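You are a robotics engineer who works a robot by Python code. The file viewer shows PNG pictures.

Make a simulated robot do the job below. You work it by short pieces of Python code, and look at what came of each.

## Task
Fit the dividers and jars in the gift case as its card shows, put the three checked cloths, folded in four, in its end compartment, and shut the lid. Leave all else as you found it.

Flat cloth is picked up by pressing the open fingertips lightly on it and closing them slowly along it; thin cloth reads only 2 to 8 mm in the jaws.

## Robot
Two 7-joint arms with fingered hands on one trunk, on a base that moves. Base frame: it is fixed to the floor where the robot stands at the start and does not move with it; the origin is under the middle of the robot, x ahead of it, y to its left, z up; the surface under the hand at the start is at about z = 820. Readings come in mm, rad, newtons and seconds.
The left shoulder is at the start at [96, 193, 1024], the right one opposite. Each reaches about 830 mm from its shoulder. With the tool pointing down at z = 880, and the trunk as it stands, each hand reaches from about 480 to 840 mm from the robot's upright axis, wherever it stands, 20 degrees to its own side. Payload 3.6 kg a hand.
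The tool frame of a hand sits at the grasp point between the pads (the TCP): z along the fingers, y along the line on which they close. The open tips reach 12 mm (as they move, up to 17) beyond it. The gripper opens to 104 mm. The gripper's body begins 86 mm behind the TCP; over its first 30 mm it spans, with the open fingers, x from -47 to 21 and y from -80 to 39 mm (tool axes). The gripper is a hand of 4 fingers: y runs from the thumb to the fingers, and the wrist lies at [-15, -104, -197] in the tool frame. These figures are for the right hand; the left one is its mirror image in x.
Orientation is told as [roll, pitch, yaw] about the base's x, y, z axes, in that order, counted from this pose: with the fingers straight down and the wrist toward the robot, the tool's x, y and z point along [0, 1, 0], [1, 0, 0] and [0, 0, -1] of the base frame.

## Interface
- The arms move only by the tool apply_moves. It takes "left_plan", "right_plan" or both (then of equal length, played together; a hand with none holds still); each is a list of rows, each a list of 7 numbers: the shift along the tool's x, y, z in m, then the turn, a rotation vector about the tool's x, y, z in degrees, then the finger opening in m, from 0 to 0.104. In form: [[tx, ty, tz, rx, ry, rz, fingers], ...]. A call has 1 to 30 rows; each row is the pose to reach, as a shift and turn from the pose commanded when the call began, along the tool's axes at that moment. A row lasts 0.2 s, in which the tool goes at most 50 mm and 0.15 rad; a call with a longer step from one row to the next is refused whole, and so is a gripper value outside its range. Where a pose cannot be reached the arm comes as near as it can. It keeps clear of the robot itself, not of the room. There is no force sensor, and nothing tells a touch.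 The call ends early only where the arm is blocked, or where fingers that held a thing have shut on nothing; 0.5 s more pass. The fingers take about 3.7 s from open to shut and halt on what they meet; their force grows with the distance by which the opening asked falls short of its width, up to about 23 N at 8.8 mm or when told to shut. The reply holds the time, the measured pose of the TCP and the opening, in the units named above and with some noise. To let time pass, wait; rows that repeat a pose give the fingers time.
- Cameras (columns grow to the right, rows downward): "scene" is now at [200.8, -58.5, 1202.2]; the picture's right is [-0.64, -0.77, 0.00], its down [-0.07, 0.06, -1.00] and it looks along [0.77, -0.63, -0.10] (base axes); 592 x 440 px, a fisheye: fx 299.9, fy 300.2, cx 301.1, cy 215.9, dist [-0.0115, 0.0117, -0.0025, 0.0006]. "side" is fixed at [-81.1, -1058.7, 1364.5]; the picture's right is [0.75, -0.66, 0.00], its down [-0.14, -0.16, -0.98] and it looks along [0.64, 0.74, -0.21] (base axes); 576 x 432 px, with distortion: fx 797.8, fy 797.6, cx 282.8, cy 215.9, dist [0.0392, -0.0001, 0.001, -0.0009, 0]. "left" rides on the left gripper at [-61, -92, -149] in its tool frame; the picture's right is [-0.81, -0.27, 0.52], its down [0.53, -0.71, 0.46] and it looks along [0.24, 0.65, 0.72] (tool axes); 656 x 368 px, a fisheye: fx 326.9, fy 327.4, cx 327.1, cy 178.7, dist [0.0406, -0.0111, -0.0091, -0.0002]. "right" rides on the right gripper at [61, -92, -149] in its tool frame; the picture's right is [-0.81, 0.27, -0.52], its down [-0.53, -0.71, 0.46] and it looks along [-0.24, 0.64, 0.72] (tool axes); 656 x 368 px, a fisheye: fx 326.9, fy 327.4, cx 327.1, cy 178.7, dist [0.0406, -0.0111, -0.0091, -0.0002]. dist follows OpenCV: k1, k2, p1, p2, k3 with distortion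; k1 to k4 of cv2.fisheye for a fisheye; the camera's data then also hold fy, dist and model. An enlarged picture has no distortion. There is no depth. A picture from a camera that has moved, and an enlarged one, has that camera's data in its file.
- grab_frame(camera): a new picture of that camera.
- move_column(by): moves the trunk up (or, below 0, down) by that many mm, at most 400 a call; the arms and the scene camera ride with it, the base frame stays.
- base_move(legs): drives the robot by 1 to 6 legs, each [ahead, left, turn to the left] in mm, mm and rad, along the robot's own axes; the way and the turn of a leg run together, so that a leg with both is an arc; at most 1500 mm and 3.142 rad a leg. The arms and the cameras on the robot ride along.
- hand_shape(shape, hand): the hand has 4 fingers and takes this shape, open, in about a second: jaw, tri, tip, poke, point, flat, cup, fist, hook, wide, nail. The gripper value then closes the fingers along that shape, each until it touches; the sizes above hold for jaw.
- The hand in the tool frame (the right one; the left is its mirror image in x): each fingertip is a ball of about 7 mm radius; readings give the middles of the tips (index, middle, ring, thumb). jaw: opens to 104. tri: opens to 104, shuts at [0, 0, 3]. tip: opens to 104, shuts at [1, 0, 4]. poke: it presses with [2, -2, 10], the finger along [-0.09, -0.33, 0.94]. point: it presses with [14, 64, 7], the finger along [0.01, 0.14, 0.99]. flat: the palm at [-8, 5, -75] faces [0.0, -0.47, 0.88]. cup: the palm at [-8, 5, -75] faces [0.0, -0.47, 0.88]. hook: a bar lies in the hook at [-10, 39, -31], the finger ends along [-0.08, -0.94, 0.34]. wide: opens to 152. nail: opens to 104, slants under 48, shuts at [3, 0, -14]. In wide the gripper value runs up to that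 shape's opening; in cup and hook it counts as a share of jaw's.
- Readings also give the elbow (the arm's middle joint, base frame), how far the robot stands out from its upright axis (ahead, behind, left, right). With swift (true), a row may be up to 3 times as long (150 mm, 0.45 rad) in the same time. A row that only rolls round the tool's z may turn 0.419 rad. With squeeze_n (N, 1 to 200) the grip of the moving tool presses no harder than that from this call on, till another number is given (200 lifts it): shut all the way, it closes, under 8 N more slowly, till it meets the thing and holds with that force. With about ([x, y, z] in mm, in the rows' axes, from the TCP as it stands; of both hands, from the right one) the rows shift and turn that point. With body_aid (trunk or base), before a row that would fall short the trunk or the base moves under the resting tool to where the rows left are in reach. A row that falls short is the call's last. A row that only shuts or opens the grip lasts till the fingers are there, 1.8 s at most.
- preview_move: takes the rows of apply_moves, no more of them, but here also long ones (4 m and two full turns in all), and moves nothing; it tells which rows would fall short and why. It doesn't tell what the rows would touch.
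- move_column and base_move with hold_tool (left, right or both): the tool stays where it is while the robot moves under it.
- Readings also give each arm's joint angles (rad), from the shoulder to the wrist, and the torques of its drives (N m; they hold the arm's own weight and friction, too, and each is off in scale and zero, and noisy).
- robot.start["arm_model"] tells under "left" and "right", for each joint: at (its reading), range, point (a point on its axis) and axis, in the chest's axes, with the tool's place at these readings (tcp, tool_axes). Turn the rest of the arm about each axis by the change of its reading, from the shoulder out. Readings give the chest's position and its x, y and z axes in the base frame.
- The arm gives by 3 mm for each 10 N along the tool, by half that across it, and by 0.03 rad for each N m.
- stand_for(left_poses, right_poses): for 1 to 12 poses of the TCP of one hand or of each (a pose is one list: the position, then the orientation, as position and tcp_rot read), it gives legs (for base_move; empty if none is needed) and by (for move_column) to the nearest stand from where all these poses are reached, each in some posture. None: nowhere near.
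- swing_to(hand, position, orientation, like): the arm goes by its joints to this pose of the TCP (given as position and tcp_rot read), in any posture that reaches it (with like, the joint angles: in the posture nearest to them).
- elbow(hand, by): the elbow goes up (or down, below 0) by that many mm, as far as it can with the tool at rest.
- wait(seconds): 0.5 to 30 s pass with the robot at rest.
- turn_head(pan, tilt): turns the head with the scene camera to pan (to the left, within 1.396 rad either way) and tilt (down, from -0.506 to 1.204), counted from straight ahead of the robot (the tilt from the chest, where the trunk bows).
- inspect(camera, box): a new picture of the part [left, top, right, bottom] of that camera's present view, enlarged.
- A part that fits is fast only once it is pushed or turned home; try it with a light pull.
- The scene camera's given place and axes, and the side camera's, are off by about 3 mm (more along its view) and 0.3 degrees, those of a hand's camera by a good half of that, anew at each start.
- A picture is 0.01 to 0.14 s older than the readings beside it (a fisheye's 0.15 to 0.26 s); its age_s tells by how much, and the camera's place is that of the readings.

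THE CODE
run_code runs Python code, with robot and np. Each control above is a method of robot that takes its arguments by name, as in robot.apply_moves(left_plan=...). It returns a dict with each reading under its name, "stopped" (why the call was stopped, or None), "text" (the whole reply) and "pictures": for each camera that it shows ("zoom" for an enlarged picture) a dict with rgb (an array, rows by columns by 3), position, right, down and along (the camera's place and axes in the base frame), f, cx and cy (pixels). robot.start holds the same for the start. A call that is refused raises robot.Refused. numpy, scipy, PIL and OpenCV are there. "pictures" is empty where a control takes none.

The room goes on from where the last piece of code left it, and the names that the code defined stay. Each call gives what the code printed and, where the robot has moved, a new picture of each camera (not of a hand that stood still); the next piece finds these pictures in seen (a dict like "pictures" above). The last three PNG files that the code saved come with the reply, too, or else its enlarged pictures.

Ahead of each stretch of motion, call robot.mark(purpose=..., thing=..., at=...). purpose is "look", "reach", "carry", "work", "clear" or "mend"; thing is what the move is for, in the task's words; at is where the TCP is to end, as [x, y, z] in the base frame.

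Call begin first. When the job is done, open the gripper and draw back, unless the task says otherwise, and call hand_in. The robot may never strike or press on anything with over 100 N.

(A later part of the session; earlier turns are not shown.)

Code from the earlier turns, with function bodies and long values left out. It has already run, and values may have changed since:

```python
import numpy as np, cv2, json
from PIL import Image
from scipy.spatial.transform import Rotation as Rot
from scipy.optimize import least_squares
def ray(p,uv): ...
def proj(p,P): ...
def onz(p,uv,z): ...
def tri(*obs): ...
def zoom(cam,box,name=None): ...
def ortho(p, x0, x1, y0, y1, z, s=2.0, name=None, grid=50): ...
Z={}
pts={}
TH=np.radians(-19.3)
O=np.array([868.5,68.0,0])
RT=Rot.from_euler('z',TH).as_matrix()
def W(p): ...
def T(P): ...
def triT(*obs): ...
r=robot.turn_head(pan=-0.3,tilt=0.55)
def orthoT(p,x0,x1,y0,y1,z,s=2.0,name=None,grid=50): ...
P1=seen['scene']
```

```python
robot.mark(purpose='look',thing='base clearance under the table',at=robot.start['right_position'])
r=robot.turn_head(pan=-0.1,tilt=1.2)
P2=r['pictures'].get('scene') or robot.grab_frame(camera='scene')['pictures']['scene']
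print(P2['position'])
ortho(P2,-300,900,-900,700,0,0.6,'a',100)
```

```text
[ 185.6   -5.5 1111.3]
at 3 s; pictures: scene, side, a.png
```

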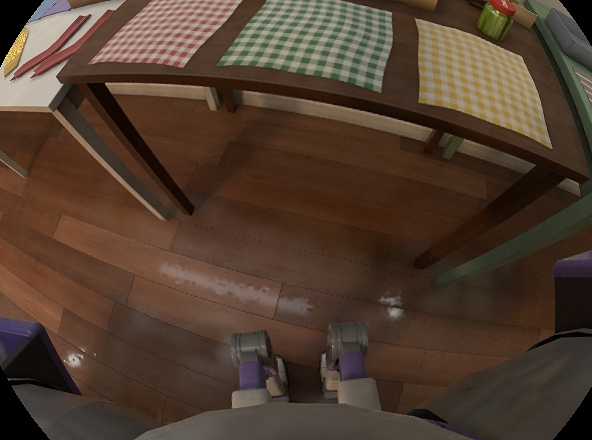

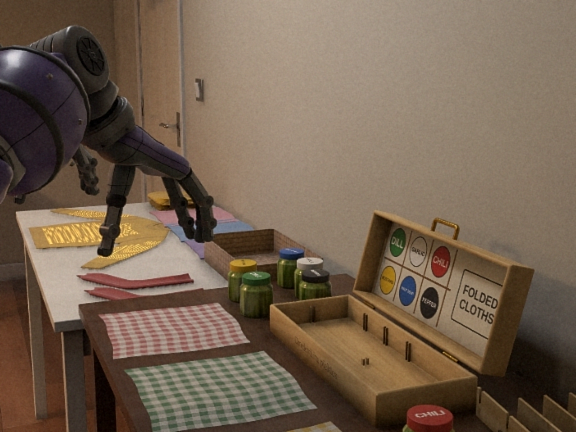

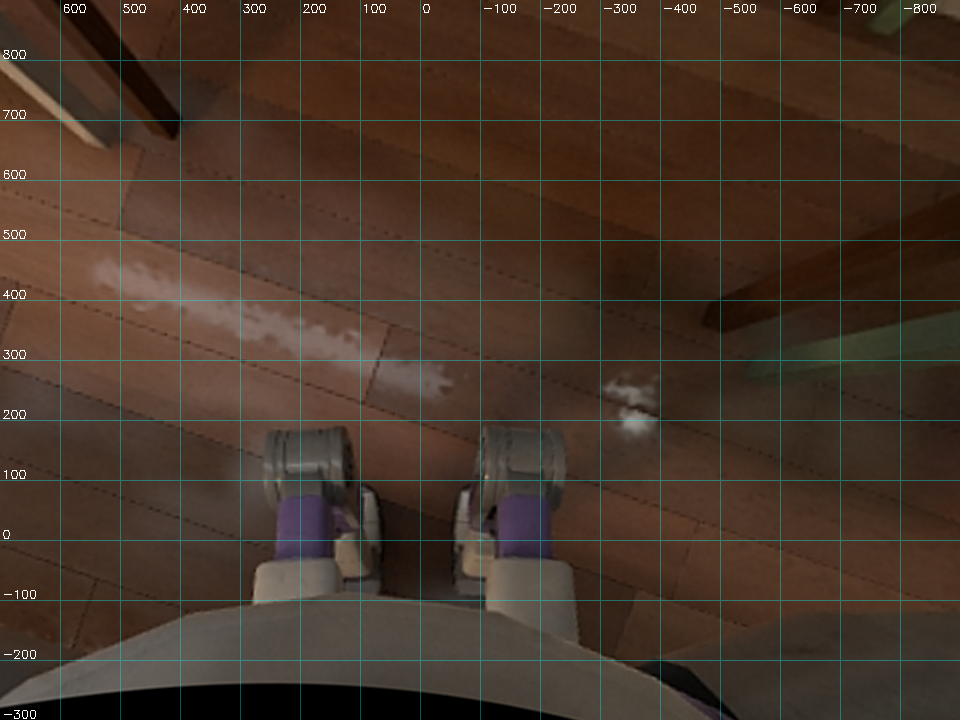

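```python
R0=np.array([[0,1,0],[1,0,0],[0,0,-1]],float).T
AM=robot.start['arm_model']
def rpy2R(r): return Rot.from_euler('xyz',r).as_matrix()@R0
def R2rpy(R): return Rot.from_matrix(R@R0.T).as_euler('xyz')
def RTab(yaw=0,pitch=0,roll=0,tx=0,ty=0):
    # yaw etc in degrees in the table frame; tx,ty: extra turns about the tool's own x,y
    return RT@Rot.from_euler('xyz',np.radians([roll,pitch,yaw])).as_matrix()@R0@Rot.from_euler('xy',np.radians([tx,ty])).as_matrix()
def rod(a,t):
    K=np.array([[0,-a[2],a[1]],[a[2],0,-a[0]],[-a[1],a[0],0]]);return np.eye(3)+np.sin(t)*K+(1-np.cos(t))*K@K
MOD={}
for h in('left','right'):
    m=AM[h];ax=np.array(m['axis']);ax/=np.linalg.norm(ax,axis=1)[:,None]
    U,_,Vt=np.linalg.svd(np.array(m['tool_axes']).T)
    MOD[h]=dict(at=np.array(m['at']),rg=np.array(m['range']),pt=np.array(m['point']),ax=ax,tcp=np.array(m['tcp']),R=U@Vt)
def fk(h,q,jac=False):
    m=MOD[h];R=np.eye(3);t=np.zeros(3);P=[];A=[]
    for i in range(7):
        P.append(R@m['pt'][i]+t);A.append(R@m['ax'][i])
        Ri=rod(m['ax'][i],q[i]-m['at'][i]);t=R@(m['pt'][i]-Ri@m['pt'][i])+t;R=R@Ri
    p=R@m['tcp']+t;Rt=R@m['R']
    if jac:
        J=np.array([np.r_[np.cross(A[i],p-P[i]),A[i]*200] for i in range(7)]).T
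        return p,Rt,np.array(P),J
    return p,Rt,np.array(P)
def ik(h,p,R,q0,n=80):
    m=MOD[h];q=np.array(q0,float);lo=m['rg'][:,0]+.03;hi=m['rg'][:,1]-.03
    for _ in range(n):
        pp,RR,P,J=fk(h,q,True)
        e=np.r_[p-pp,Rot.from_matrix(R@RR.T).as_rotvec()*200]
        if np.linalg.norm(e)<0.3: break
        act=np.ones(7)
        for k in range(2):
            Ja=J*act;dq=Ja.T@np.linalg.solve(Ja@Ja.T+100*np.eye(6),e)
            act[((q<=lo)&(dq<0))|((q>=hi)&(dq>0))]=0
        dq*=min(1,0.3/max(np.abs(dq).max(),1e-9));q=np.clip(q+dq,lo,hi)
    return q,np.linalg.norm(e),P
CH0=np.array([79.8,0,1035.6]);CA0=np.array(robot.start['chest axes']).T
def chest_for(X,Y,hd=0,dz=0):
    Rb=RT@Rot.from_euler('z',np.radians(hd)).as_matrix()
    return W([X,Y,0])+Rb@(CH0+[0,0,dz]),Rb@CA0
rng=np.random.default_rng(0)
def reach(h,pT,R,stand,q0=None,tries=6):
    c,A=chest_for(*stand);p=A.T@(W(pT)-c);Rr=A.T@R
    best=None
    for k in range(tries):
        qq=(MOD[h]['at'] if q0 is None else q0) if k==0 else rng.uniform(MOD[h]['rg'][:,0],MOD[h]['rg'][:,1])
        q,e,P=ik(h,p,Rr,qq)
        if best is None or e<best[1]-0.5: best=(q,e,T(c+A@P[3]),k)
        if e<0.5: break
    return best
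def show(h,pT,R,stand,lab=''):
    q,e,el,k=reach(h,pT,R,stand)
    print(lab,h,pT,'err %.1f'%e,'q',np.round(q,2).tolist(),'elbow',el,'try',k)
for st in [(-505,-370),(-505,-330)]:
    print(st)
    show('right',[130,-590,865],RTab(-8.7),st,'long')
    show('right',[248,-605,865],RTab(-8.7),st,'s3')
    show('right',[85,-88,865],RTab(90),st,'g1')
    show('right',[85,-246,865],RTab(90),st,'g3')
    show('left',[85,-130,865],RTab(0),st,'long in')
    show('right',[85,-130,865],RTab(180),st,'long in 180')
    show('right',[0,-370,1000],RTab(90),st,'ho')
    show('left',[0,-370,1000],RTab(-90),st,'ho')
    show('left',[153,262,900],RTab(20),st,'half')
    show('right',[3,-567,900],RTab(0),st,'chili')
```

```text
(-505, -370)
long right [130, -590, 865] err 0.0 q [-0.18, 2.54, 0.58, 1.72, 1.45, -0.72, 1.26] elbow [-197.7 -727.2 1186. ] try 0
s3 right [248, -605, 865] err 0.0 q [2.56, -0.32, 2.2, 1.0, -1.83, -0.76, -0.52] elbow [-117.7 -486.8 1110.3] try 2
g1 right [85, -88, 865] err 132.5 q [2.48, -0.06, -1.86, 1.13, -1.53, 0.59, -2.97] elbow [ -99.9 -520.7 1051.3] try 4
g3 right [85, -246, 865] err 0.2 q [2.59, -0.01, -2.21, 1.02, 2.83, -0.88, -1.05] elbow [-113.3 -536.6 1123.5] try 3
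long in left [85, -130, 865] err 0.0 q [2.26, 1.06, -1.5, 1.9, 1.13, -1.24, 0.91] elbow [-231.2   80.3 1033.8] try 0
long in 180 right [85, -130, 865] err 323.0 q [-0.56, 2.54, 0.89, 1.88, 2.83, -0.44, 2.97] elbow [-139.8 -718.9 1058.6] try 2
ho right [0, -370, 1000] err 0.1 q [2.45, 0.54, -1.36, 1.57, 2.08, -1.33, -0.48] elbow [-137.1 -699.6 1097.2] try 2
ho left [0, -370, 1000] err 0.0 q [2.3, 0.5, -1.12, 1.57, 1.93, -1.47, -0.41] elbow [-124.4  -51.9 1060.3] try 0
half left [153, 262, 900] err 21.5 q [-0.8, 2.34, 1.72, 0.15, 1.56, -1.07, -0.35] elbow [-204.2   58.3 1049.5] try 1
chili right [3, -567, 900] err 0.0 q [0.22, 2.42, 0.43, 2.23, 1.38, -0.72, 1.37] elbow [-285.  -759.5 1233.4] try 0
(-505, -330)
long right [130, -590, 865] err 0.0 q [-0.13, 2.5, 0.47, 1.7, 1.52, -0.64, 1.16] elbow [-210.7 -698.9 1190.1] try 0
s3 right [248, -605, 865] err 0.3 q [-0.8, 2.54, 1.44, 0.97, 1.34, -1.03, 0.6] elbow [-138.1 -676.6 1055.1] try 0
g1 right [85, -88, 865] err 6.2 q [2.28, -0.37, -1.57, 0.42, -1.04, 1.15, 2.28] elbow [-129.8 -382.2 1044.3] try 3
g3 right [85, -246, 865] err 0.2 q [1.72, -0.3, -0.14, 1.13, -2.51, 1.92, 2.21] elbow [-133.5 -427.2  909.1] try 1
long in left [85, -130, 865] err 0.3 q [2.27, 0.97, -1.52, 1.92, 1.1, -1.29, 1.01] elbow [-208.5  102.9 1037.2] try 0
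long in 180 right [85, -130, 865] err 129.1 q [2.45, -0.27, -2.13, 0.42, -0.36, 1.81, 0.86] elbow [-128.2 -386.7 1051.5] try 3
ho right [0, -370, 1000] err 0.1 q [-0.25, 2.54, 1.15, 1.6, 2.57, -1.08, -0.82] elbow [-190.2 -678.5 1184.7] try 0
ho left [0, -370, 1000] err 0.0 q [2.31, 0.39, -1.14, 1.52, 1.89, -1.44, -0.37] elbow [-113.4  -42.4 1064.9] try 0
half left [153, 262, 900] err 0.3 q [2.33, 0.89, -1.42, 0.43, 1.46, -1.1, -0.13] elbow [-192.1   86.6 1054.1] try 0
chili right [3, -567, 900] err 0.0 q [0.26, 2.27, 0.38, 2.21, 1.39, -0.77, 1.2] elbow [-306.  -755.2 1206.5] try 0
at 3 s; pictures: none, as the robot has not moved
```

```python
QA=np.array([2.5,0.6,-1.3,1.6,1.6,-1.3,0.8])
def show2(h,pT,R,stand,lab='',q0=QA):
    q,e,el,k=reach(h,pT,R,stand,q0,1)
    print('%-8s'%lab,h,pT,'err %.1f'%e,'q',np.round(q,2).tolist(),'elbow',el);return q
for st in [(-515,-390,19.3),(-510,-360,12)]:
    print(st)
    show2('right',[130,-590,960],RTab(-8.7),st,'long up')
    show2('right',[130,-590,865],RTab(-8.7),st,'long')
    show2('right',[248,-605,865],RTab(-8.7),st,'s3')
    show2('right',[248,-605,930],RTab(-8.7),st,'s3')
    show2('right',[85,-88,865],RTab(90),st,'g1')
    show2('right',[85,-88,930],RTab(90),st,'g1')
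    show2('right',[85,-246,865],RTab(90),st,'g3')
    show2('left',[85,-130,865],RTab(0),st,'long in')
    show2('right',[0,-270,960],RTab(90),st,'ho')
    show2('left',[-80,-270,960],RTab(-90),st,'ho')
    show2('right',[3,-567,900],RTab(0),st,'chili')
    show2('right',[123,-207,905],RTab(45),st,'chili')
```

```text
(-515, -390, 19.3)
long up  right [130, -590, 960] err 0.0 q [2.51, 1.31, -1.49, 1.84, 1.2, -1.55, 0.96] elbow [-166.  -783.1 1058. ]
long     right [130, -590, 865] err 0.0 q [2.32, 1.37, -1.57, 1.93, 1.07, -1.34, 1.08] elbow [-177.7 -794.1 1033.5]
s3       right [248, -605, 865] err 0.0 q [2.28, 1.1, -1.55, 1.33, 1.14, -1.18, 0.79] elbow [-114.9 -733.8 1036.1]
s3       right [248, -605, 930] err 0.0 q [2.4, 1.06, -1.51, 1.27, 1.18, -1.31, 0.71] elbow [-111.  -725.9 1058.6]
g1       right [85, -88, 865] err 0.1 q [2.19, 0.05, -1.33, 0.77, 1.73, -1.17, -0.58] elbow [ -69.8 -424.  1024.6]
g1       right [85, -88, 930] err 0.2 q [2.31, 0.0, -1.29, 0.66, 1.76, -1.27, -0.59] elbow [ -77.5 -411.8 1061.3]
g3       right [85, -246, 865] err 0.0 q [2.13, 0.59, -1.32, 1.38, 1.76, -1.19, -0.49] elbow [ -52.  -591.  1009.5]
long in  left [85, -130, 865] err 0.0 q [2.28, 0.52, -1.55, 1.53, 1.21, -1.13, 0.75] elbow [-263.    40.4 1044.6]
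ho       right [0, -270, 960] err 0.0 q [2.29, 0.72, -1.24, 1.74, 1.81, -1.3, -0.18] elbow [ -62.8 -632.6 1051.9]
ho       left [-80, -270, 960] err 0.0 q [2.23, 0.45, -1.17, 1.68, 2.02, -1.45, -0.6] elbow [-249.3   25.5 1041.5]
chili    right [3, -567, 900] err 0.1 q [2.43, 1.59, -1.48, 2.4, 1.21, -1.51, 1.12] elbow [-238.2 -828.3 1030.8]
chili    right [123, -207, 905] err 0.0 q [2.32, 0.48, -1.49, 1.41, 1.33, -1.15, 0.54] elbow [ -49.8 -555.7 1058. ]
(-510, -360, 12)
long up  right [130, -590, 960] err 0.0 q [2.49, 1.18, -1.5, 1.76, 1.22, -1.49, 0.92] elbow [-181.8 -770.5 1066.2]
long     right [130, -590, 865] err 0.3 q [2.31, 1.24, -1.57, 1.86, 1.08, -1.3, 1.03] elbow [-190.8 -780.8 1036.5]
s3       right [248, -605, 865] err 0.2 q [2.27, 0.94, -1.54, 1.22, 1.17, -1.15, 0.72] elbow [-124.2 -714.2 1037.5]
s3       right [248, -605, 930] err 0.1 q [2.39, 0.9, -1.51, 1.16, 1.22, -1.27, 0.64] elbow [-120.9 -705.8 1063.1]
g1       right [85, -88, 865] err 0.0 q [2.2, -0.08, -1.33, 0.69, 1.75, -1.19, -0.65] elbow [ -85.4 -411.9 1026.3]
g1       right [85, -88, 930] err 0.1 q [2.32, -0.13, -1.28, 0.58, 1.79, -1.29, -0.67] elbow [ -94.4 -397.5 1064.2]
g3       right [85, -246, 865] err 0.0 q [2.14, 0.47, -1.31, 1.32, 1.78, -1.21, -0.56] elbow [ -67.6 -580.4 1008.9]
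long in  left [85, -130, 865] err 0.0 q [2.3, 0.68, -1.57, 1.7, 1.16, -1.19, 0.89] elbow [-239.    73.  1046.2]
ho       right [0, -270, 960] err 0.0 q [2.28, 0.62, -1.24, 1.7, 1.84, -1.31, -0.24] elbow [ -80.1 -626.9 1052.1]
ho       left [-80, -270, 960] err 0.0 q [2.24, 0.58, -1.16, 1.82, 2.0, -1.4, -0.47] elbow [-218.2   51.3 1041.8]
chili    right [3, -567, 900] err 0.0 q [2.41, 1.48, -1.49, 2.34, 1.21, -1.45, 1.07] elbow [-257.7 -818.2 1037.3]
chili    right [123, -207, 905] err 0.0 q [2.32, 0.37, -1.48, 1.37, 1.36, -1.13, 0.48] elbow [ -65.5 -548.8 1058.6]
at 3 s; pictures: none, as the robot has not moved
```

```python
tgt=W([-515,-390,0]);print(tgt)
robot.mark(purpose='reach',thing='long divider',at=W([130,-590,960]).tolist())
robot.turn_head(pan=-0.45,tilt=0.62)
r=robot.base_move(legs=[[float(tgt[0]),float(tgt[1]),0]])
print(r['text'])
```

```text
[ 253.5 -129.9    0. ]
time_s: 6.4
left_position: [701.9, -49.6, 1141.3]
left_tcp_rot: [0.0, 0.002, 0.005]
left_grip_width: 103.7
left_shape: jaw
left_fingertips: [[-5.8, 58.6, 2.7], [11.4, 59.9, 4.1], [27.8, 60.1, 0.3], [-0.1, -59.3, 1.8]]
left_joint angles: [2.864, 0.586, -1.253, 1.82, 1.66, -1.881, 1.25]
left_joint torques: [15.9, -1.0, 5.15, -5.02, -0.79, 0.22, 0.07]
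left_elbow: [559.0, 215.0, 1198.0]
right_position: [645.4, -411.5, 1144.5]
right_tcp_rot: [0.0, 0.0, 0.004]
right_grip_width: 103.7
right_shape: jaw
right_fingertips: [[5.4, 57.9, 3.4], [-11.2, 58.5, 3.9], [-28.0, 59.2, 0.1], [-0.6, -59.2, 1.5]]
right_joint angles: [0.878, 2.15, 0.557, 1.944, 2.089, -1.452, 0.618]
right_joint torques: [3.64, 7.93, 4.37, -3.86, -0.26, 0.57, 0.02]
right_elbow: [330.0, -573.0, 1208.0]
trunk travel left (down, up): [-251.0, 285.0]
robot x, y, heading: [251.6, -131.1, 0.003]
stands out: [530.0, 290.0, 410.0, 520.0]
chest position: [331.8, -128.0, 1035.5]
chest axes: [[0.8015, 0.003, -0.598], [-0.0037, 1.0, 0.0001], [0.598, 0.0021, 0.8015]]
head pan, tilt: [-0.45, 0.618]
at 6 s; pictures: scene, right, left, side
```

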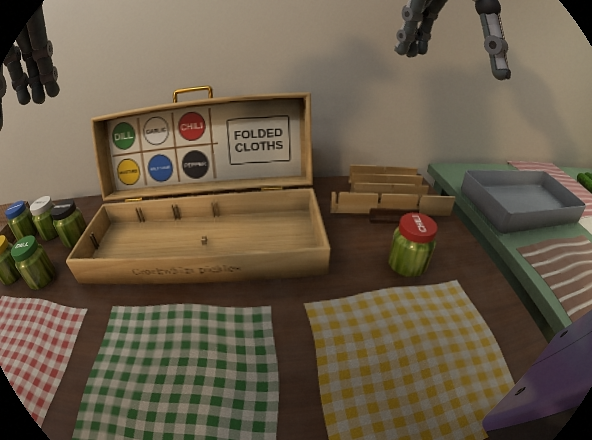

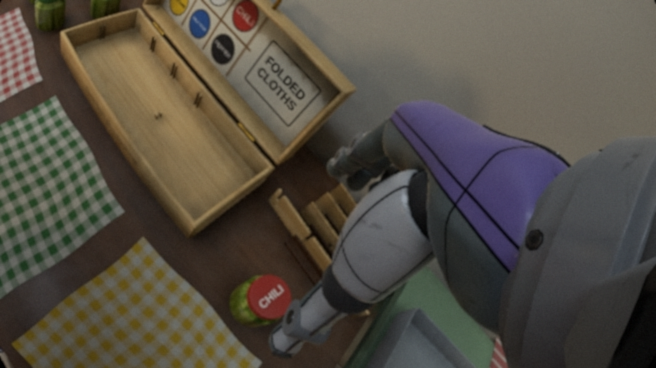

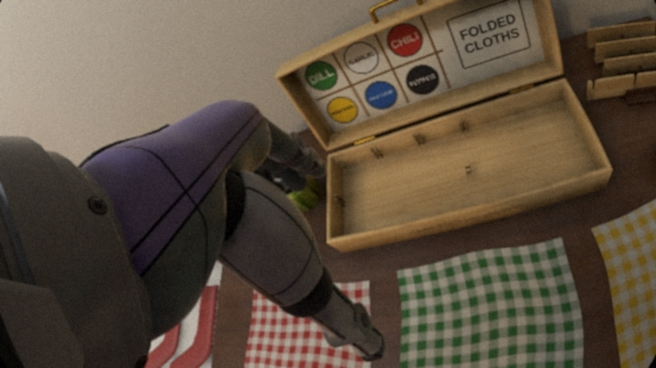

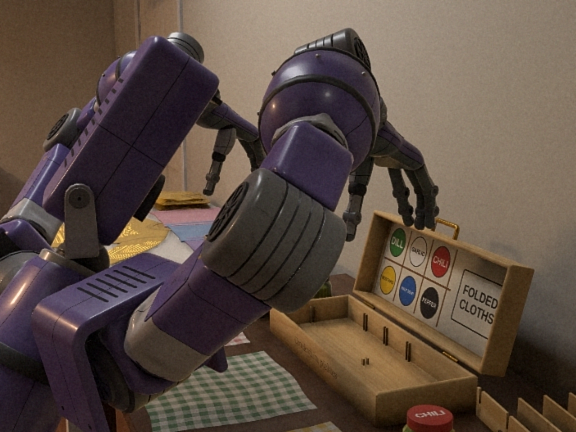

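```python
Z['u1']=zoom('scene',[325,140,461,245],'a')
Z['u2']=zoom('right',[258,170,358,280],'b')
Z['u3']=zoom('left',[570,10,656,115],'c')
for k in('u1','u2','u3'): print(k,Z[k]['f'],Z[k]['rgb'].shape,T(Z[k]['position']))
```

```text
u1 1123.0 (592, 592, 3) [-307.2 -355.3 1154.1]
u2 1875.2 (656, 656, 3) [-158.2 -499.4 1294.3]
u3 731.2 (656, 656, 3) [-184.3 -253.7 1290.3]
at 6 s; pictures: a.png, b.png, c.png
```

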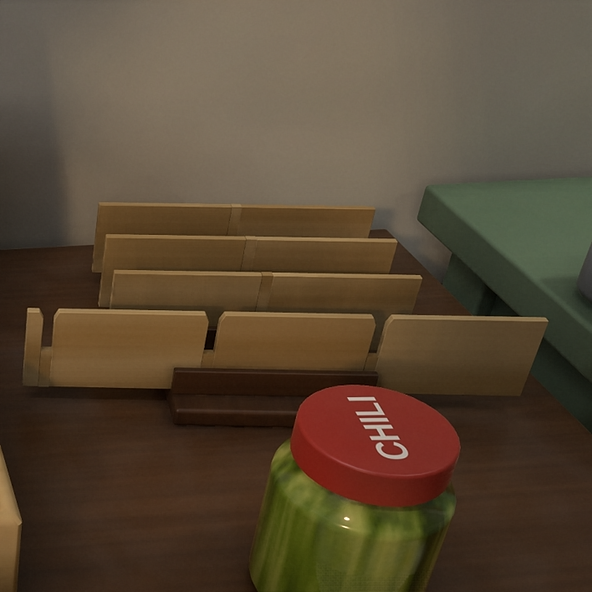

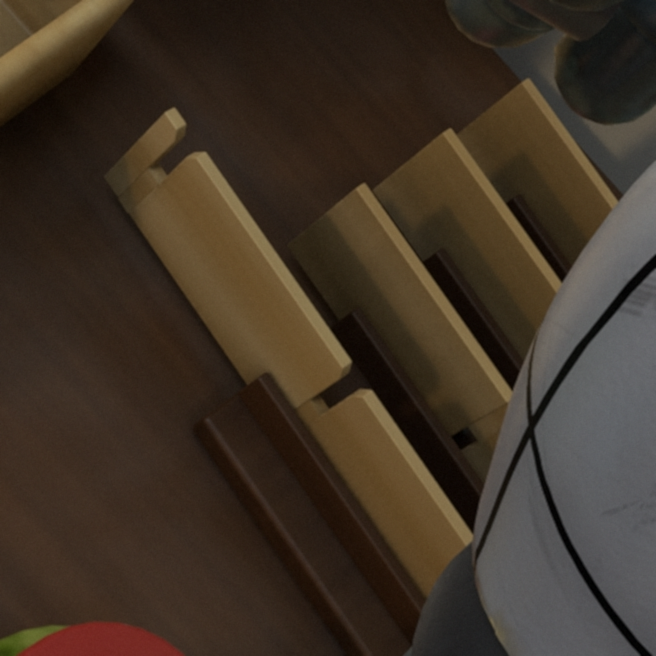

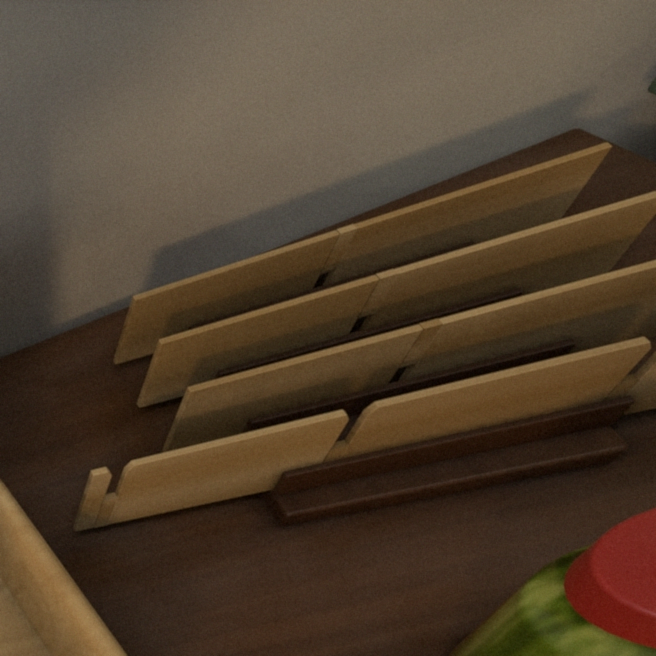

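```python
Z['u4']=zoom('scene',[65,190,235,285],'a')
Z['u5']=zoom('right',[55,5,215,140],'b')
Z['u6']=zoom('left',[322,110,492,250],'c')
for k in('u4','u5','u6'): print(k,Z[k]['f'],Z[k]['rgb'].shape,T(Z[k]['position']))
```

```text
u4 731.2 (592, 592, 3) [-307.2 -355.3 1154.1]
u5 757.6 (656, 656, 3) [-158.2 -499.4 1294.3]
u6 1149.8 (656, 656, 3) [-184.3 -253.7 1290.3]
at 6 s; pictures: a.png, b.png, c.png
```

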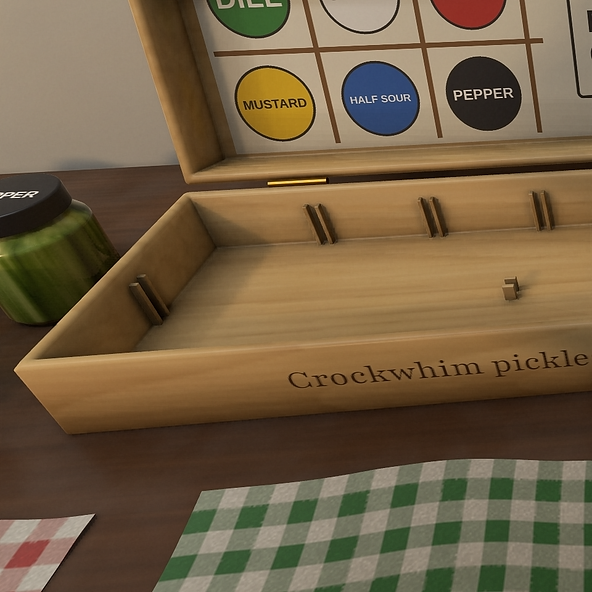

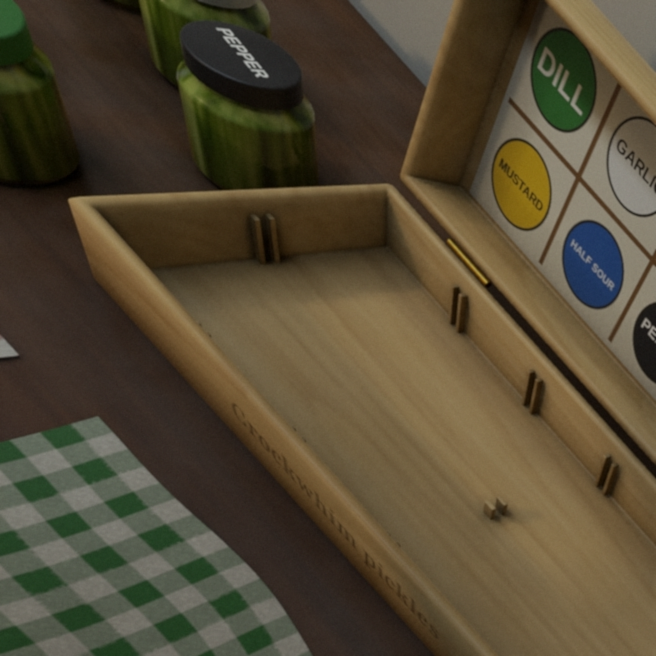

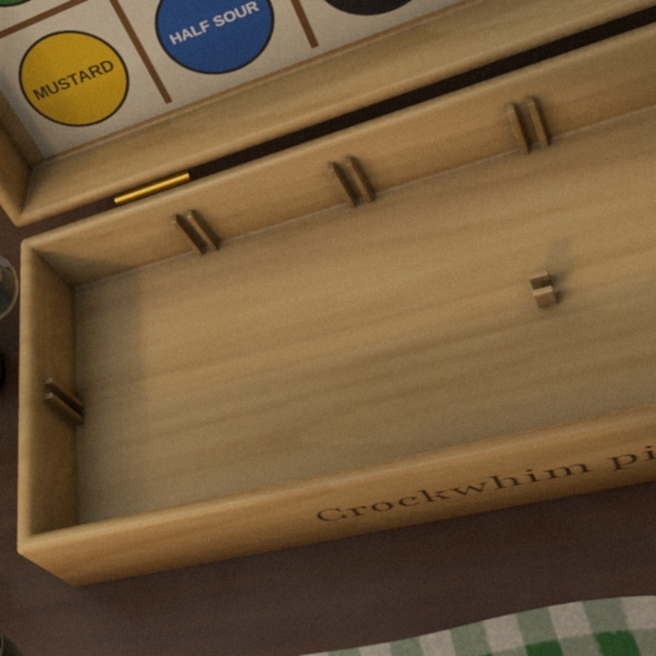

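```python
CAMOF={'s':'scene','t':'scene','d':'side'}
for k in Z: Z[k]['cam']=CAMOF.get(k[0])
for k,c in zip(['u1','u2','u3','u4','u5','u6'],['scene','right','left']*2): Z[k]['cam']=c
OBS={
 'FLtop':[('s1',(104,350)),('d1',(36,93)),('u4',(14,370)),('u5',(68,199)),('u6',(18,550)),('t2',(35,331))],
 'FLbot':[('s1',(113,437)),('d1',(36,183)),('u4',(69,434)),('u6',(77,587)),('t2',(49,385))],
 'FRtop':[('s2',(531,283)),('d2',(75,298)),('t2',(567,337))],
 'FRbot':[('s2',(533,380)),('d2',(72,418)),('t2',(560,393))],
 'Lg':[('s1',(217,274)),('d1',(188,97)),('u4',(137,279)),('u5',(262,215)),('u6',(48,389))],
 'g1':[('s1',(405,195)),('d1',(379,124)),('u4',(314,206)),('u5',(460,292)),('u6',(186,213)),('t2',(191,271))],
 'g2':[('s1',(525,177)),('d1',(452,173)),('u4',(428,198)),('u5',(536,376)),('u6',(341,160)),('t2',(270,271))],
 'g3':[('s2',(154,218)),('d1',(533,226)),('u4',(539,192)),('u5',(612,460)),('u6',(521,101)),('t2',(351,272))],
 'fg':[('s2',(111,331)),('d1',(378,283)),('u4',(510,282)),('u5',(496,503)),('u6',(542,281)),('t2',(331,326))],
 'hingeL':[('s5',(178,394)),('d5',(115,252)),('u4',(297,182)),('u5',(467,261)),('u6',(152,188)),('t2',(181,253))],
 'Lstub':[('s3',(68,234)),('d3',(102,220)),('u1',(26,311)),('u2',(162,113)),('u3',(91,473)),('t1',(49,249))],
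 'Lstubbot':[('s3',(70,320)),('d3',(95,350)),('u1',(22,385)),('u2',(105,180)),('u3',(75,530)),('t1',(41,316))],
 'Lend':[('s3',(544,195)),('u1',(548,320)),('t1',(502,279))],
 's1L':[('s3',(154,195)),('d3',(298,270)),('u1',(113,272)),('u2',(356,189)),('u3',(188,391)),('t1',(126,230))],
 's2L':[('s3',(149,167)),('d3',(420,257)),('u1',(105,237)),('u2',(442,133)),('u3',(159,343)),('t1',(122,208))],
 's3L':[('s3',(144,141)),('d3',(541,244)),('u1',(99,205)),('u2',(520,84)),('u3',(133,300)),('t1',(118,187))],
 's3R':[('s3',(405,123)),('u1',(375,210)),('u3',(612,147)),('t1',(367,202))],
}
CN=['scene','side','left','right'];CAL={c:np.zeros(6) for c in CN}
def corr(p,cal=None):
    c=(cal or CAL)[p['cam']];q=dict(p)
    A=np.array([p['right'],p['down'],p['along']],float).T
    U,_,Vt=np.linalg.svd(A);A=U@Vt
    q['position']=np.array(p['position'])+A@c[:3];A=A@Rot.from_rotvec(np.radians(c[3:])).as_matrix()
    q['right'],q['down'],q['along']=A.T;return q
def bundle():
    names=list(OBS)
    x0=np.r_[np.concatenate([CAL[c] for c in CN]),np.concatenate([tri(*[(Z[k],uv) for k,uv in OBS[n]])[0] for n in names])]
    def res(x):
        cal={c:x[6*i:6*i+6] for i,c in enumerate(CN)};r=[];cc={}
        for j,n in enumerate(names):
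            P=x[24+3*j:27+3*j]
            for k,uv in OBS[n]:
                if k not in cc: cc[k]=corr(Z[k],cal)
                r+=list((proj(cc[k],P)[0]-uv)/2.0)
        for c in CN:
            s=1 if c in('scene','side') else .55
            r+=list(cal[c]/(s*np.array([2,2,3,.25,.25,.25])))
        return np.array(r)
    s=least_squares(res,x0,loss='soft_l1',x_scale='jac')
    for i,c in enumerate(CN): CAL[c]=s.x[6*i:6*i+6];print(c,np.round(CAL[c],2).tolist())
    r=res(s.x);i=0;out={}
    for j,n in enumerate(names):
        m=len(OBS[n]);out[n]=T(s.x[24+3*j:27+3*j]);print(n,out[n],np.round(2*np.hypot(*r[i:i+2*m].reshape(-1,2).T),1));i+=2*m
    return out
PT=bundle()
```

```text
scene [2.43, 2.45, -4.49, -0.01, 0.03, 0.08]
side [-0.04, 0.52, -3.72, -0.06, 0.02, -0.05]
left [-0.28, -0.12, -2.5, 0.2, 0.07, 0.18]
right [-0.27, -0.39, -2.01, 0.16, -0.13, -0.32]
FLtop [  1.6   3.5 867.3] [1.7 0.6 1.8 0.9 0.6 1.3]
FLbot [ -0.1   2.1 816.3] [1.2 2.2 0.4 2.1 1.2]
FRtop [  -0.3 -433.9  869.1] [2.3 1.6 0.3]
FRbot [  -0.2 -434.   817. ] [1.3 1.5 0.8]
Lg [ 87.3  -6.7 857.7] [0.5 0.7 0.9 1.9 2. ]
g1 [163.6 -86.2 857.6] [0.4 0.8 0.8 0.4 1.4 1.9]
g2 [ 164.1 -165.8  857.6] [1.3 1.6 0.6 0.3 1.5 1.2]
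g3 [ 163.8 -245.9  857.6] [0.6 1.  1.1 1.  0.9 1.4]
fg [  86.6 -233.3  835.3] [0.7 0.2 0.2 1.  0.7 1.4]
hingeL [176.6 -74.2 870.3] [0.4 1.2 0.8 0.9 0.9 0.8]
Lstub [ 149.2 -466.   869.8] [2.4 1.5 1.  1.5 1.6 0.8]
Lstubbot [ 148.9 -466.7  826.4] [0.8 0.9 0.6 1.8 0.4 1.1]
Lend [ 113.8 -714.9  869. ] [0.7 1.4 0.9]
s1L [ 181.9 -518.1  870. ] [1.3 0.9 1.2 0.5 0.5 0.7]
s2L [ 221.6 -524.   869.8] [1.4 0.4 0.3 0.2 0.4 0.7]
s3L [ 261.1 -530.2  869.7] [1.6 0.8 0.8 1.3 0.8 0.7]
s3R [ 236.  -684.4  870.1] [0.8 0.7 0.3 0.7]
at 6 s; pictures: none, as the robot has not moved
```

```python
from scipy.spatial.transform import Slerp
ST={'r':r}
def upd(r):
    ST['r']=r
    if r.get('stopped'): print('STOPPED:',r['stopped'])
    return r
def cur(h):
    r=ST['r'];return T(r[h+'_position']),rpy2R(r[h+'_tcp_rot'])
CMD={}   # last commanded pose per hand (table frame pos, world R, grip)
for h in('left','right'): CMD[h]=(*cur(h),104.)
def sync(h=None):
    for k in([h] if h else['left','right']): CMD[k]=(*cur(k),CMD[k][2])
def yawT(R): return np.degrees(Rot.from_matrix(RT.T@R@R0.T).as_euler('xyz'))
def stat():
    r=ST['r']
    for h in('left','right'):
        p,R=cur(h);print(h,'T',p,'rpy',yawT(R),'grip',r[h+'_grip_width'],'err',p-CMD[h][0],'q',np.round(r[h+'_joint angles'],2).tolist(),'elbow',T(r[h+'_elbow']))
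    print('t',r['time_s'],'chest',T(r['chest position']))
def torows(h,poses,base=None):
    p0,Rb=(base or CMD[h])[:2];P0=W(p0);out=[]
    for p,R,g in poses:
        out.append([*(Rb.T@(W(p)-P0)/1000).tolist(),*np.degrees(Rot.from_matrix(Rb.T@R).as_rotvec()).tolist(),float(g)/1000])
    return out
def path(h,wps,v=40,w=0.125,blend=30,n=None,start=None,ease=True):
    """wps: (pos,R or None,grip or None[,speed]); gives poses, one per row, corners rounded"""
    p,R,g=start or CMD[h];K=[(np.array(p,float),R,g,v)]
    for a in wps:
        a=list(a)+[None]*(4-len(a))
        K.append((np.array(a[0],float) if a[0] is not None else K[-1][0],a[1] if a[1] is not None else K[-1][1],a[2] if a[2] is not None else K[-1][2],a[3] or v))
    d=[max(np.linalg.norm(K[i+1][0]-K[i][0])/K[i+1][3],Rot.from_matrix(K[i][1].T@K[i+1][1]).magnitude()/w,1e-3) for i in range(len(K)-1)]
    t=np.r_[0,np.cumsum(d)];Pk=np.array([k[0] for k in K]);sl=Slerp(t,Rot.from_matrix([k[1] for k in K]))
    half=(0.7 if ease else 0.01)
    tot=t[-1]+2*half;N=n or int(np.ceil(tot));out=[]
    for i in range(1,N+1):
        s=i/N*tot-half;ss=np.clip(s+np.linspace(-half,half,15),0,t[-1])
        pp=np.stack([np.interp(ss,t,Pk[:,j]) for j in range(3)],1).mean(0)
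        RR=sl(ss).mean().as_matrix()
        seg=min(np.searchsorted(t,np.clip(s,1e-6,t[-1])),len(K)-1)
        out.append((pp,RR,K[seg][2]))
    out[-1]=(K[-1][0],K[-1][1],K[-1][2])
    return out
def play(left=None,right=None,**kw):
    pl={k:list(v) for k,v in(('left',left),('right',right)) if v}
    N=max(len(v) for v in pl.values())
    for v in pl.values(): v+= [v[-1]]*(N-len(v))
    nc=int(np.ceil(N/30));step=int(np.ceil(N/nc)) if N>30 else N
    for i in range(0,N,step):
        r=upd(robot.apply_moves(**{h+'_plan':torows(h,v[i:i+step]) for h,v in pl.items()},**kw))
        for h,v in pl.items(): CMD[h]=v[min(i+step,N)-1]
        extra=[l for l in r['text'].split('\n') if not any(l.startswith(k) for k in r.keys())]
        if extra: print('NOTE',extra)
        if r.get('stopped') or any('short' in l for l in extra):
            sync();stat();raise RuntimeError('stopped')
    return r
def prev(h,poses,start=None):
    r=robot.preview_move(**{h+'_plan':torows(h,poses)});print(r['text'][:900]);return r
def mark(purpose,thing,p): robot.mark(purpose=purpose,thing=thing,at=[round(float(x),1) for x in W(p)])
LD=(PT['Lend']-PT['Lstub']);LD[2]=0;Llen=np.linalg.norm(LD);LD/=Llen;Lyaw=np.degrees(np.arctan2(LD[0],-LD[1]));print(Llen,Lyaw)
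LN=np.array([-LD[1],LD[0],0])
GL=PT['Lstub']+LD*213+LN*2;GL[2]=862;print(GL)
stat()
prev('right',[(GL+[0,0,80],RTab(Lyaw),24),(GL,RTab(Lyaw),24),(GL+[0,0,100],RTab(Lyaw),24),([20,-270,985],RTab(100),24),([108,-86,930],RTab(90),24),([108,-86,862],RTab(90),24)])
```

```text
251.45203838010687 -8.091951876920428
[ 121.2 -677.1  862. ]
left T [-118.4 -166.1 1141.3] rpy [-0.   0.1 19.6] grip 103.7 err [0. 0. 0.] q [2.86, 0.59, -1.25, 1.82, 1.66, -1.88, 1.25] elbow [-340.7   36.4 1198. ]
right T [ -52.1 -526.3 1144.5] rpy [ 0.   0.  19.5] grip 103.7 err [0. 0. 0.] q [0.88, 2.15, 0.56, 1.94, 2.09, -1.45, 0.62] elbow [-296.4 -783.  1208. ]
t 6.4 chest [-441.8 -362.4 1035.5]
right hand would fall short: row 5, 6 (row 5: joint 2 at its end (1 is at the shoulder); short by 173.0 mm and 0.14 rad; another posture of the arm reaches the last pose; with body_aid the robot looks for a place from which the rows are in reach)
right fingertips at the last pose, as now bent (base frame): [[956.0, 7.0, 859.0], [972.0, 3.0, 858.0], [988.0, -3.0, 862.0], [923.0, -105.0, 860.0]]
at 6 s; pictures: scene, side
```

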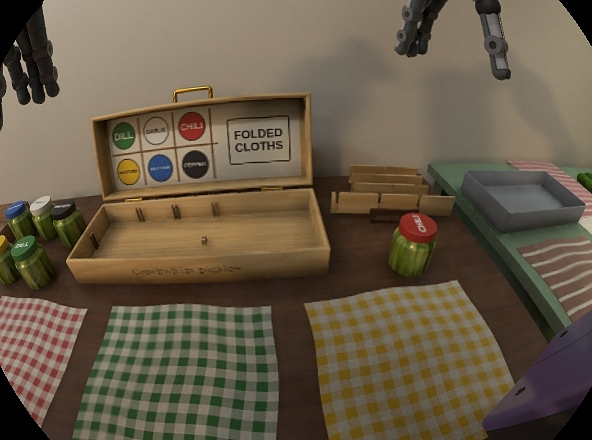

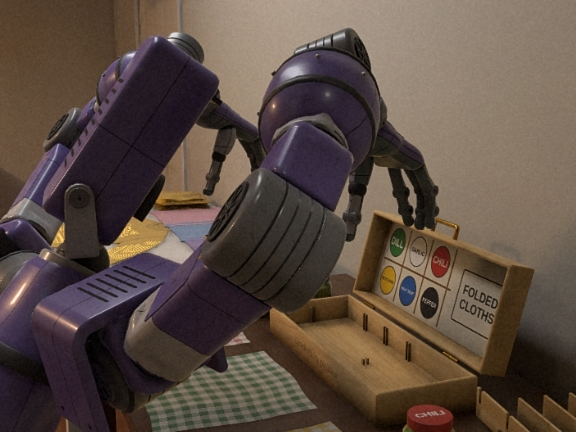

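```python
def chest():
    r=ST['r'];return np.array(r['chest position']),np.array(r['chest axes']).T
def ikT(h,p,R,q0=None):
    c,A=chest();q,e,P=ik(h,A.T@(W(p)-c),A.T@R,ST['r'][h+'_joint angles'] if q0 is None else q0)
    return q,e,T(c+A@P[3])
def fkT(h,q):
    c,A=chest();p,R,P=fk(h,q);return T(c+A@p),A@R,T(c+A@P[3]),T(c+A@P[5])
pre=GL+[-10,0,130]
qt,e,el=ikT('right',pre,RTab(Lyaw),QA);print(qt.round(2).tolist(),e,el)
q0=np.array(ST['r']['right_joint angles'])
for s in np.linspace(0,1,8):
    p,R,el,wr=fkT('right',q0+(qt-q0)*s);print(p,yawT(R),el,wr)
```

```text
[2.56, 1.47, -1.4, 1.76, 1.26, -1.59, 0.69] 0.07368255800087894 [-208.9 -810.7 1048.1]
[ -52.1 -526.4 1144.7] [-0.  -0.  19.4] [-295.9 -783.1 1207.8] [-145.6 -575.2 1341.9]
[ -28.1 -597.  1136. ] [ 4.1 -2.6  9. ] [-313.5 -810.5 1171.2] [-135.5 -643.3 1326.6]
[  -8.6 -652.4 1110.7] [ 8.3 -2.8  1.1] [-317.7 -829.5 1131.1] [-121.5 -697.9 1298.3]
[  11.7 -686.7 1075.5] [11.3 -1.4 -4. ] [-309.  -839.4 1093.2] [-100.8 -732.4 1263.3]
[  35.  -700.1 1039.4] [12.2  0.4 -6.6] [-289.6 -840.8 1062.7] [ -73.8 -744.4 1229.7]
[  60.6 -697.3 1010.3] [10.7  1.7 -7.5] [-263.2 -835.1 1043.8] [ -43.9 -735.4 1204.3]
[  86.6 -686.6  993.5] [ 6.6  1.7 -7.7] [-234.6 -824.3 1038.9] [ -16.  -710.6 1190.7]
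[ 111.2 -677.1  992. ] [ 0.   0.  -8.1] [-208.9 -810.7 1048.1] [   5.7 -677.3 1189.2]
at 6 s; pictures: none, as the robot has not moved
```

```python
mark('reach','long divider',GL)
r=upd(robot.swing_to(hand='right',position=W(pre).tolist(),orientation=R2rpy(RTab(Lyaw)).tolist(),like=qt.tolist()))
sync('right')
r=play(right=path('right',[(GL+[0,0,32],RTab(Lyaw),24)],n=14))
stat();print(r['right_fingertips'])
def zoomP(cam,pT,size,name=None):
    p=robot.grab_frame(camera=cam)['pictures'][cam];u,v=proj(p,W(pT))[0];H,Wd=p['rgb'].shape[:2]
    hw=size/2;hh=size/2*(0.75 if cam=='side' else 1)
    u=np.clip(u,hw,Wd-hw);v=np.clip(v,hh,H-hh)
    z=zoom(cam,[u-hw,v-hh,u+hw,v+hh],name);z['cam']=cam;return z
def tips(h):
    p,R=cur(h);return [T(W(p)+R@np.array(t)) for t in ST['r'][h+'_fingertips']]
def draw(z,name,pts=(),lines=(),balls=(),cal=True):
    q=corr(z) if cal else z;im=z['rgb'].copy()
    for p in pts:
        u,v=proj(q,W(p))[0];cv2.drawMarker(im,(int(round(u)),int(round(v))),(0,255,255),cv2.MARKER_CROSS,9,1)
    for L in lines:
        uv=proj(q,np.array([W(p) for p in L]));cv2.polylines(im,[np.round(uv*8).astype(np.int32)],False,(255,0,255),1,cv2.LINE_AA,3)
    for p in balls:
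        c=W(p);d=c-q['position'];d/=np.linalg.norm(d);a=np.cross(d,[0,0.3,1]);a/=np.linalg.norm(a);b=np.cross(d,a)
        uv=proj(q,np.array([c+7*(a*np.cos(t)+b*np.sin(t)) for t in np.linspace(0,6.283,30)]));cv2.polylines(im,[np.round(uv*8).astype(np.int32)],False,(0,255,0),1,cv2.LINE_AA,3)
    Image.fromarray(im).save(name+'.png')
z1=zoomP('right',GL+[0,0,15],170);draw(z1,'a',balls=tips('right'),lines=[[PT['Lstub'],PT['Lend']]])
z2=zoomP('scene',GL+[0,0,25],70);draw(z2,'b',balls=tips('right'),lines=[[PT['Lstub'],PT['Lend']]])
```

```text
left T [-118.4 -166.2 1141.6] rpy [ 0.   0.  19.6] grip 103.7 err [-0.1 -0.1  0.3] q [2.87, 0.59, -1.26, 1.82, 1.66, -1.88, 1.25] elbow [-340.7   36.4 1199. ]
right T [ 121.8 -677.5  894.3] rpy [-0.2  0.  -8.1] grip 25.4 err [ 0.6 -0.4  0.3] q [2.23, 1.56, -1.38, 1.85, 1.18, -1.32, 0.79] elbow [-226.9 -821.1 1031. ]
t 13.0 chest [-441.9 -362.5 1036.3]
[[6.1, 19.0, 4.5], [-10.6, 20.0, 3.6], [-27.4, 19.7, -0.1], [-0.2, -20.4, 2.7]]
at 13 s; pictures: scene, right, side, a.png, b.png
```

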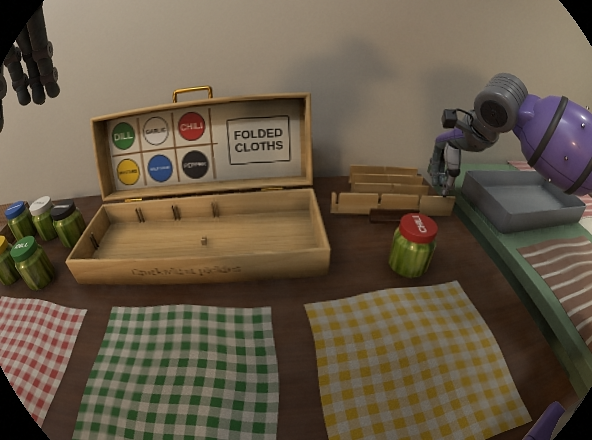

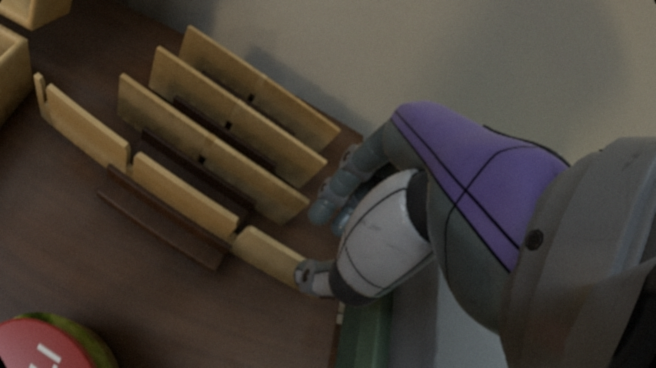

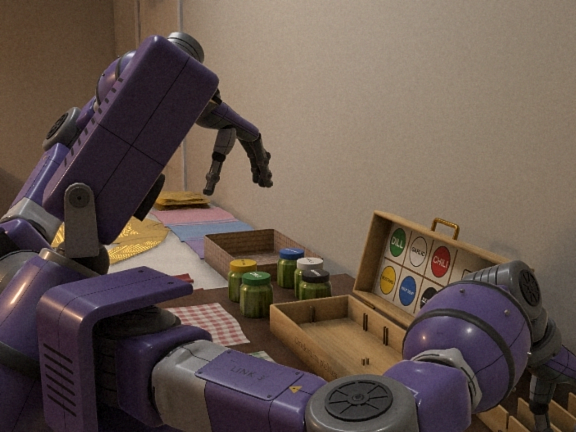

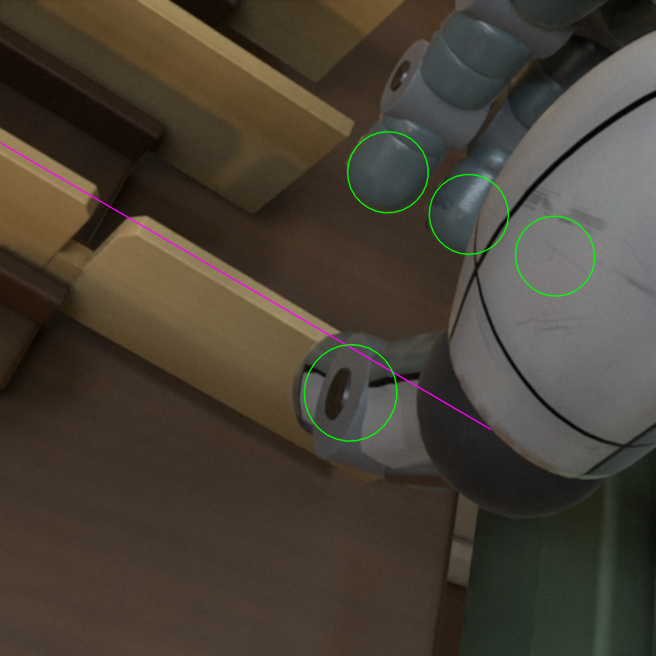

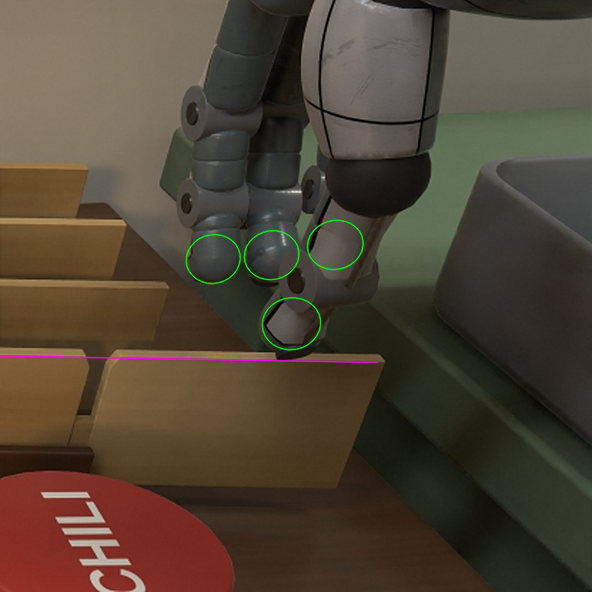

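```python
Z['v1']=zoom('right',[20,15,210,135]);Z['v1']['cam']='right'
Z['v2']=zoom('right',[220,100,360,240]);Z['v2']['cam']='right'
Z['v3']=z2;Z['v4']=z1
draw(Z['v1'],'a',pts=[PT[k] for k in('Lstub','Lstubbot','s1L','s2L','s3L')])
draw(Z['v2'],'b',pts=[PT[k] for k in('s3R',)])
```

```text
at 13 s; pictures: a.png, b.png
```

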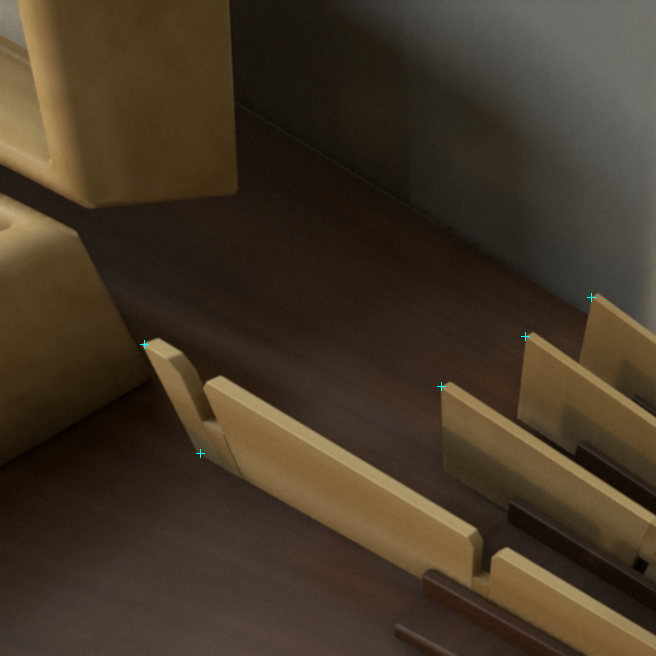

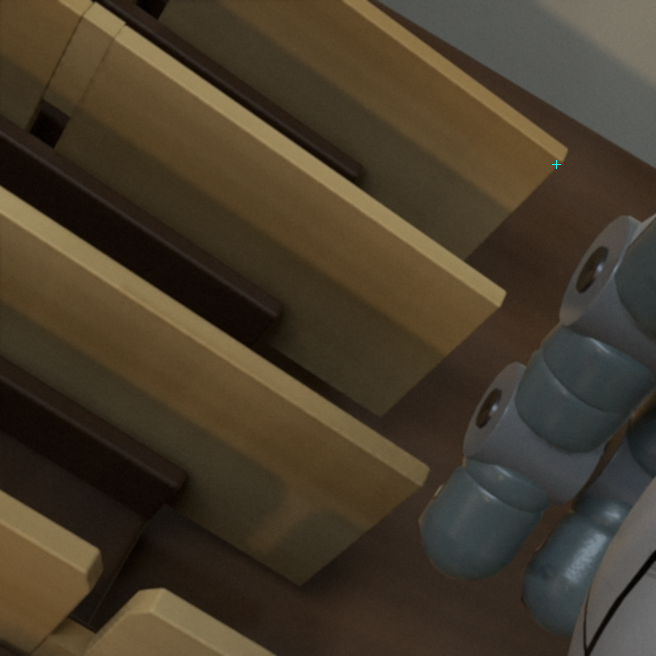

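```python
OBS['Lstub'].append(('v1',(145,345)));OBS['s1L'].append(('v1',(441,387)));OBS['s2L'].append(('v1',(526,337)));OBS['s3L'].append(('v1',(592,298)))
OBS['s3R'].append(('v2',(563,161)));OBS['Lend'].append(('v3',(384,362)))
OBS['s2R']=[('v2',(499,307)),('u1',(398,241)),('v3',(126,225)),('t1',(382,224))]
OBS['s1R']=[('v2',(421,485)),('u1',(422,278)),('v3',(168,289)),('t1',(397,246)),('v4',(349,137))]
OBS['BRtop']=[('s2',(486,146)),('d2',(437,235)),('v1',(77,233))]
PT=bundle()
LD=(PT['Lend']-PT['Lstub']);LD[2]=0;Llen=np.linalg.norm(LD);LD/=Llen;Lyaw=np.degrees(np.arctan2(LD[0],-LD[1]));print(Llen,Lyaw)
LN=np.array([-LD[1],LD[0],0])
GL=PT['Lstub']+LD*213+LN*2.3;GL[2]=861;print(GL)
mark('reach','long divider',GL)
play(right=path('right',[(GL,RTab(Lyaw),20)],v=15))
r=play(right=[(GL,RTab(Lyaw),0)])
stat();print(r['right_fingertips'])
```

```text
scene [1.89, 2.44, -4.58, 0.03, 0.09, 0.09]
side [-0.04, 0.48, -3.81, -0.03, 0.02, -0.04]
left [-0.28, -0.13, -2.85, 0.22, 0.09, 0.15]
right [-0.08, -0.32, -2.62, 0.16, -0.12, -0.3]
FLtop [  1.4   2.8 868.2] [1.8 0.5 1.5 0.7 0.5 1.6]
FLbot [ -0.3   1.4 817.2] [1.4 2.1 0.5 2.2 1.5]
FRtop [  -0.4 -434.   869.6] [2.1 1.6 0.3]
FRbot [  -0.3 -434.1  817.6] [1.1 1.4 0.8]
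Lg [ 86.9  -7.4 858.7] [0.6 0.7 0.7 2.  2.1]
g1 [163.3 -86.7 858.4] [0.5 0.7 0.9 0.5 1.3 2. ]
g2 [ 163.8 -166.2  858.4] [1.4 1.6 0.4 0.4 1.4 1.2]
g3 [ 163.6 -246.2  858.3] [0.4 1.  0.9 1.  0.9 1.4]
fg [  86.3 -233.6  836.1] [0.8 0.3 0.4 1.  0.8 1.4]
hingeL [176.3 -74.7 871.2] [0.5 1.2 0.7 1.1 0.9 0.8]
Lstub [ 149.  -466.2  870.4] [2.7 1.4 1.3 1.4 1.9 0.6 0.3]
Lstubbot [ 148.7 -466.9  827.1] [0.5 0.7 1.  1.9 0.2 1. ]
Lend [ 110.9 -713.9  871.2] [1.4 1.8 1.7 2.7]
s1L [ 181.6 -518.3  870.6] [1.7 0.9 1.3 0.7 0.5 0.4 0.6]
s2L [ 221.3 -524.3  870.4] [1.7 0.4 0.7 0.3 0.7 0.4 0.7]
s3L [ 260.8 -530.5  870.3] [1.9 0.7 0.5 1.4 1.  0.6 0.5]
s3R [ 237.8 -685.9  870. ] [0.3 0.1 1.7 1.  0.6]
s2R [ 195.4 -678.6  872.5] [0.3 0.5 1.7 2.5]
s1R [ 156.7 -672.9  871.9] [1.5 0.8 2.2 0.9 1.4]
BRtop [ 172.  -434.5  869.5] [2.1 0.5 0.4]
250.59673312654417 -8.740730140245056
[ 118.9 -677.1  861. ]
left T [-118.5 -166.2 1141.6] rpy [ 0.   0.  19.6] grip 103.7 err [-0.2 -0.2  0.3] q [2.87, 0.59, -1.26, 1.82, 1.66, -1.88, 1.25] elbow [-340.7   36.4 1199. ]
right T [ 119.4 -677.6  861.4] rpy [-0.3  0.  -8.5] grip 1.1 err [ 0.5 -0.5  0.4] q [2.16, 1.58, -1.41, 1.88, 1.13, -1.23, 0.85] elbow [-232.2 -824.1 1028. ]
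t 15.6 chest [-441.9 -362.5 1036.3]
[[5.6, 5.1, 3.9], [-11.8, 5.7, 3.3], [-27.9, 4.5, -0.2], [-0.2, -8.9, 3.9]]
at 16 s; pictures: scene, right, side
```

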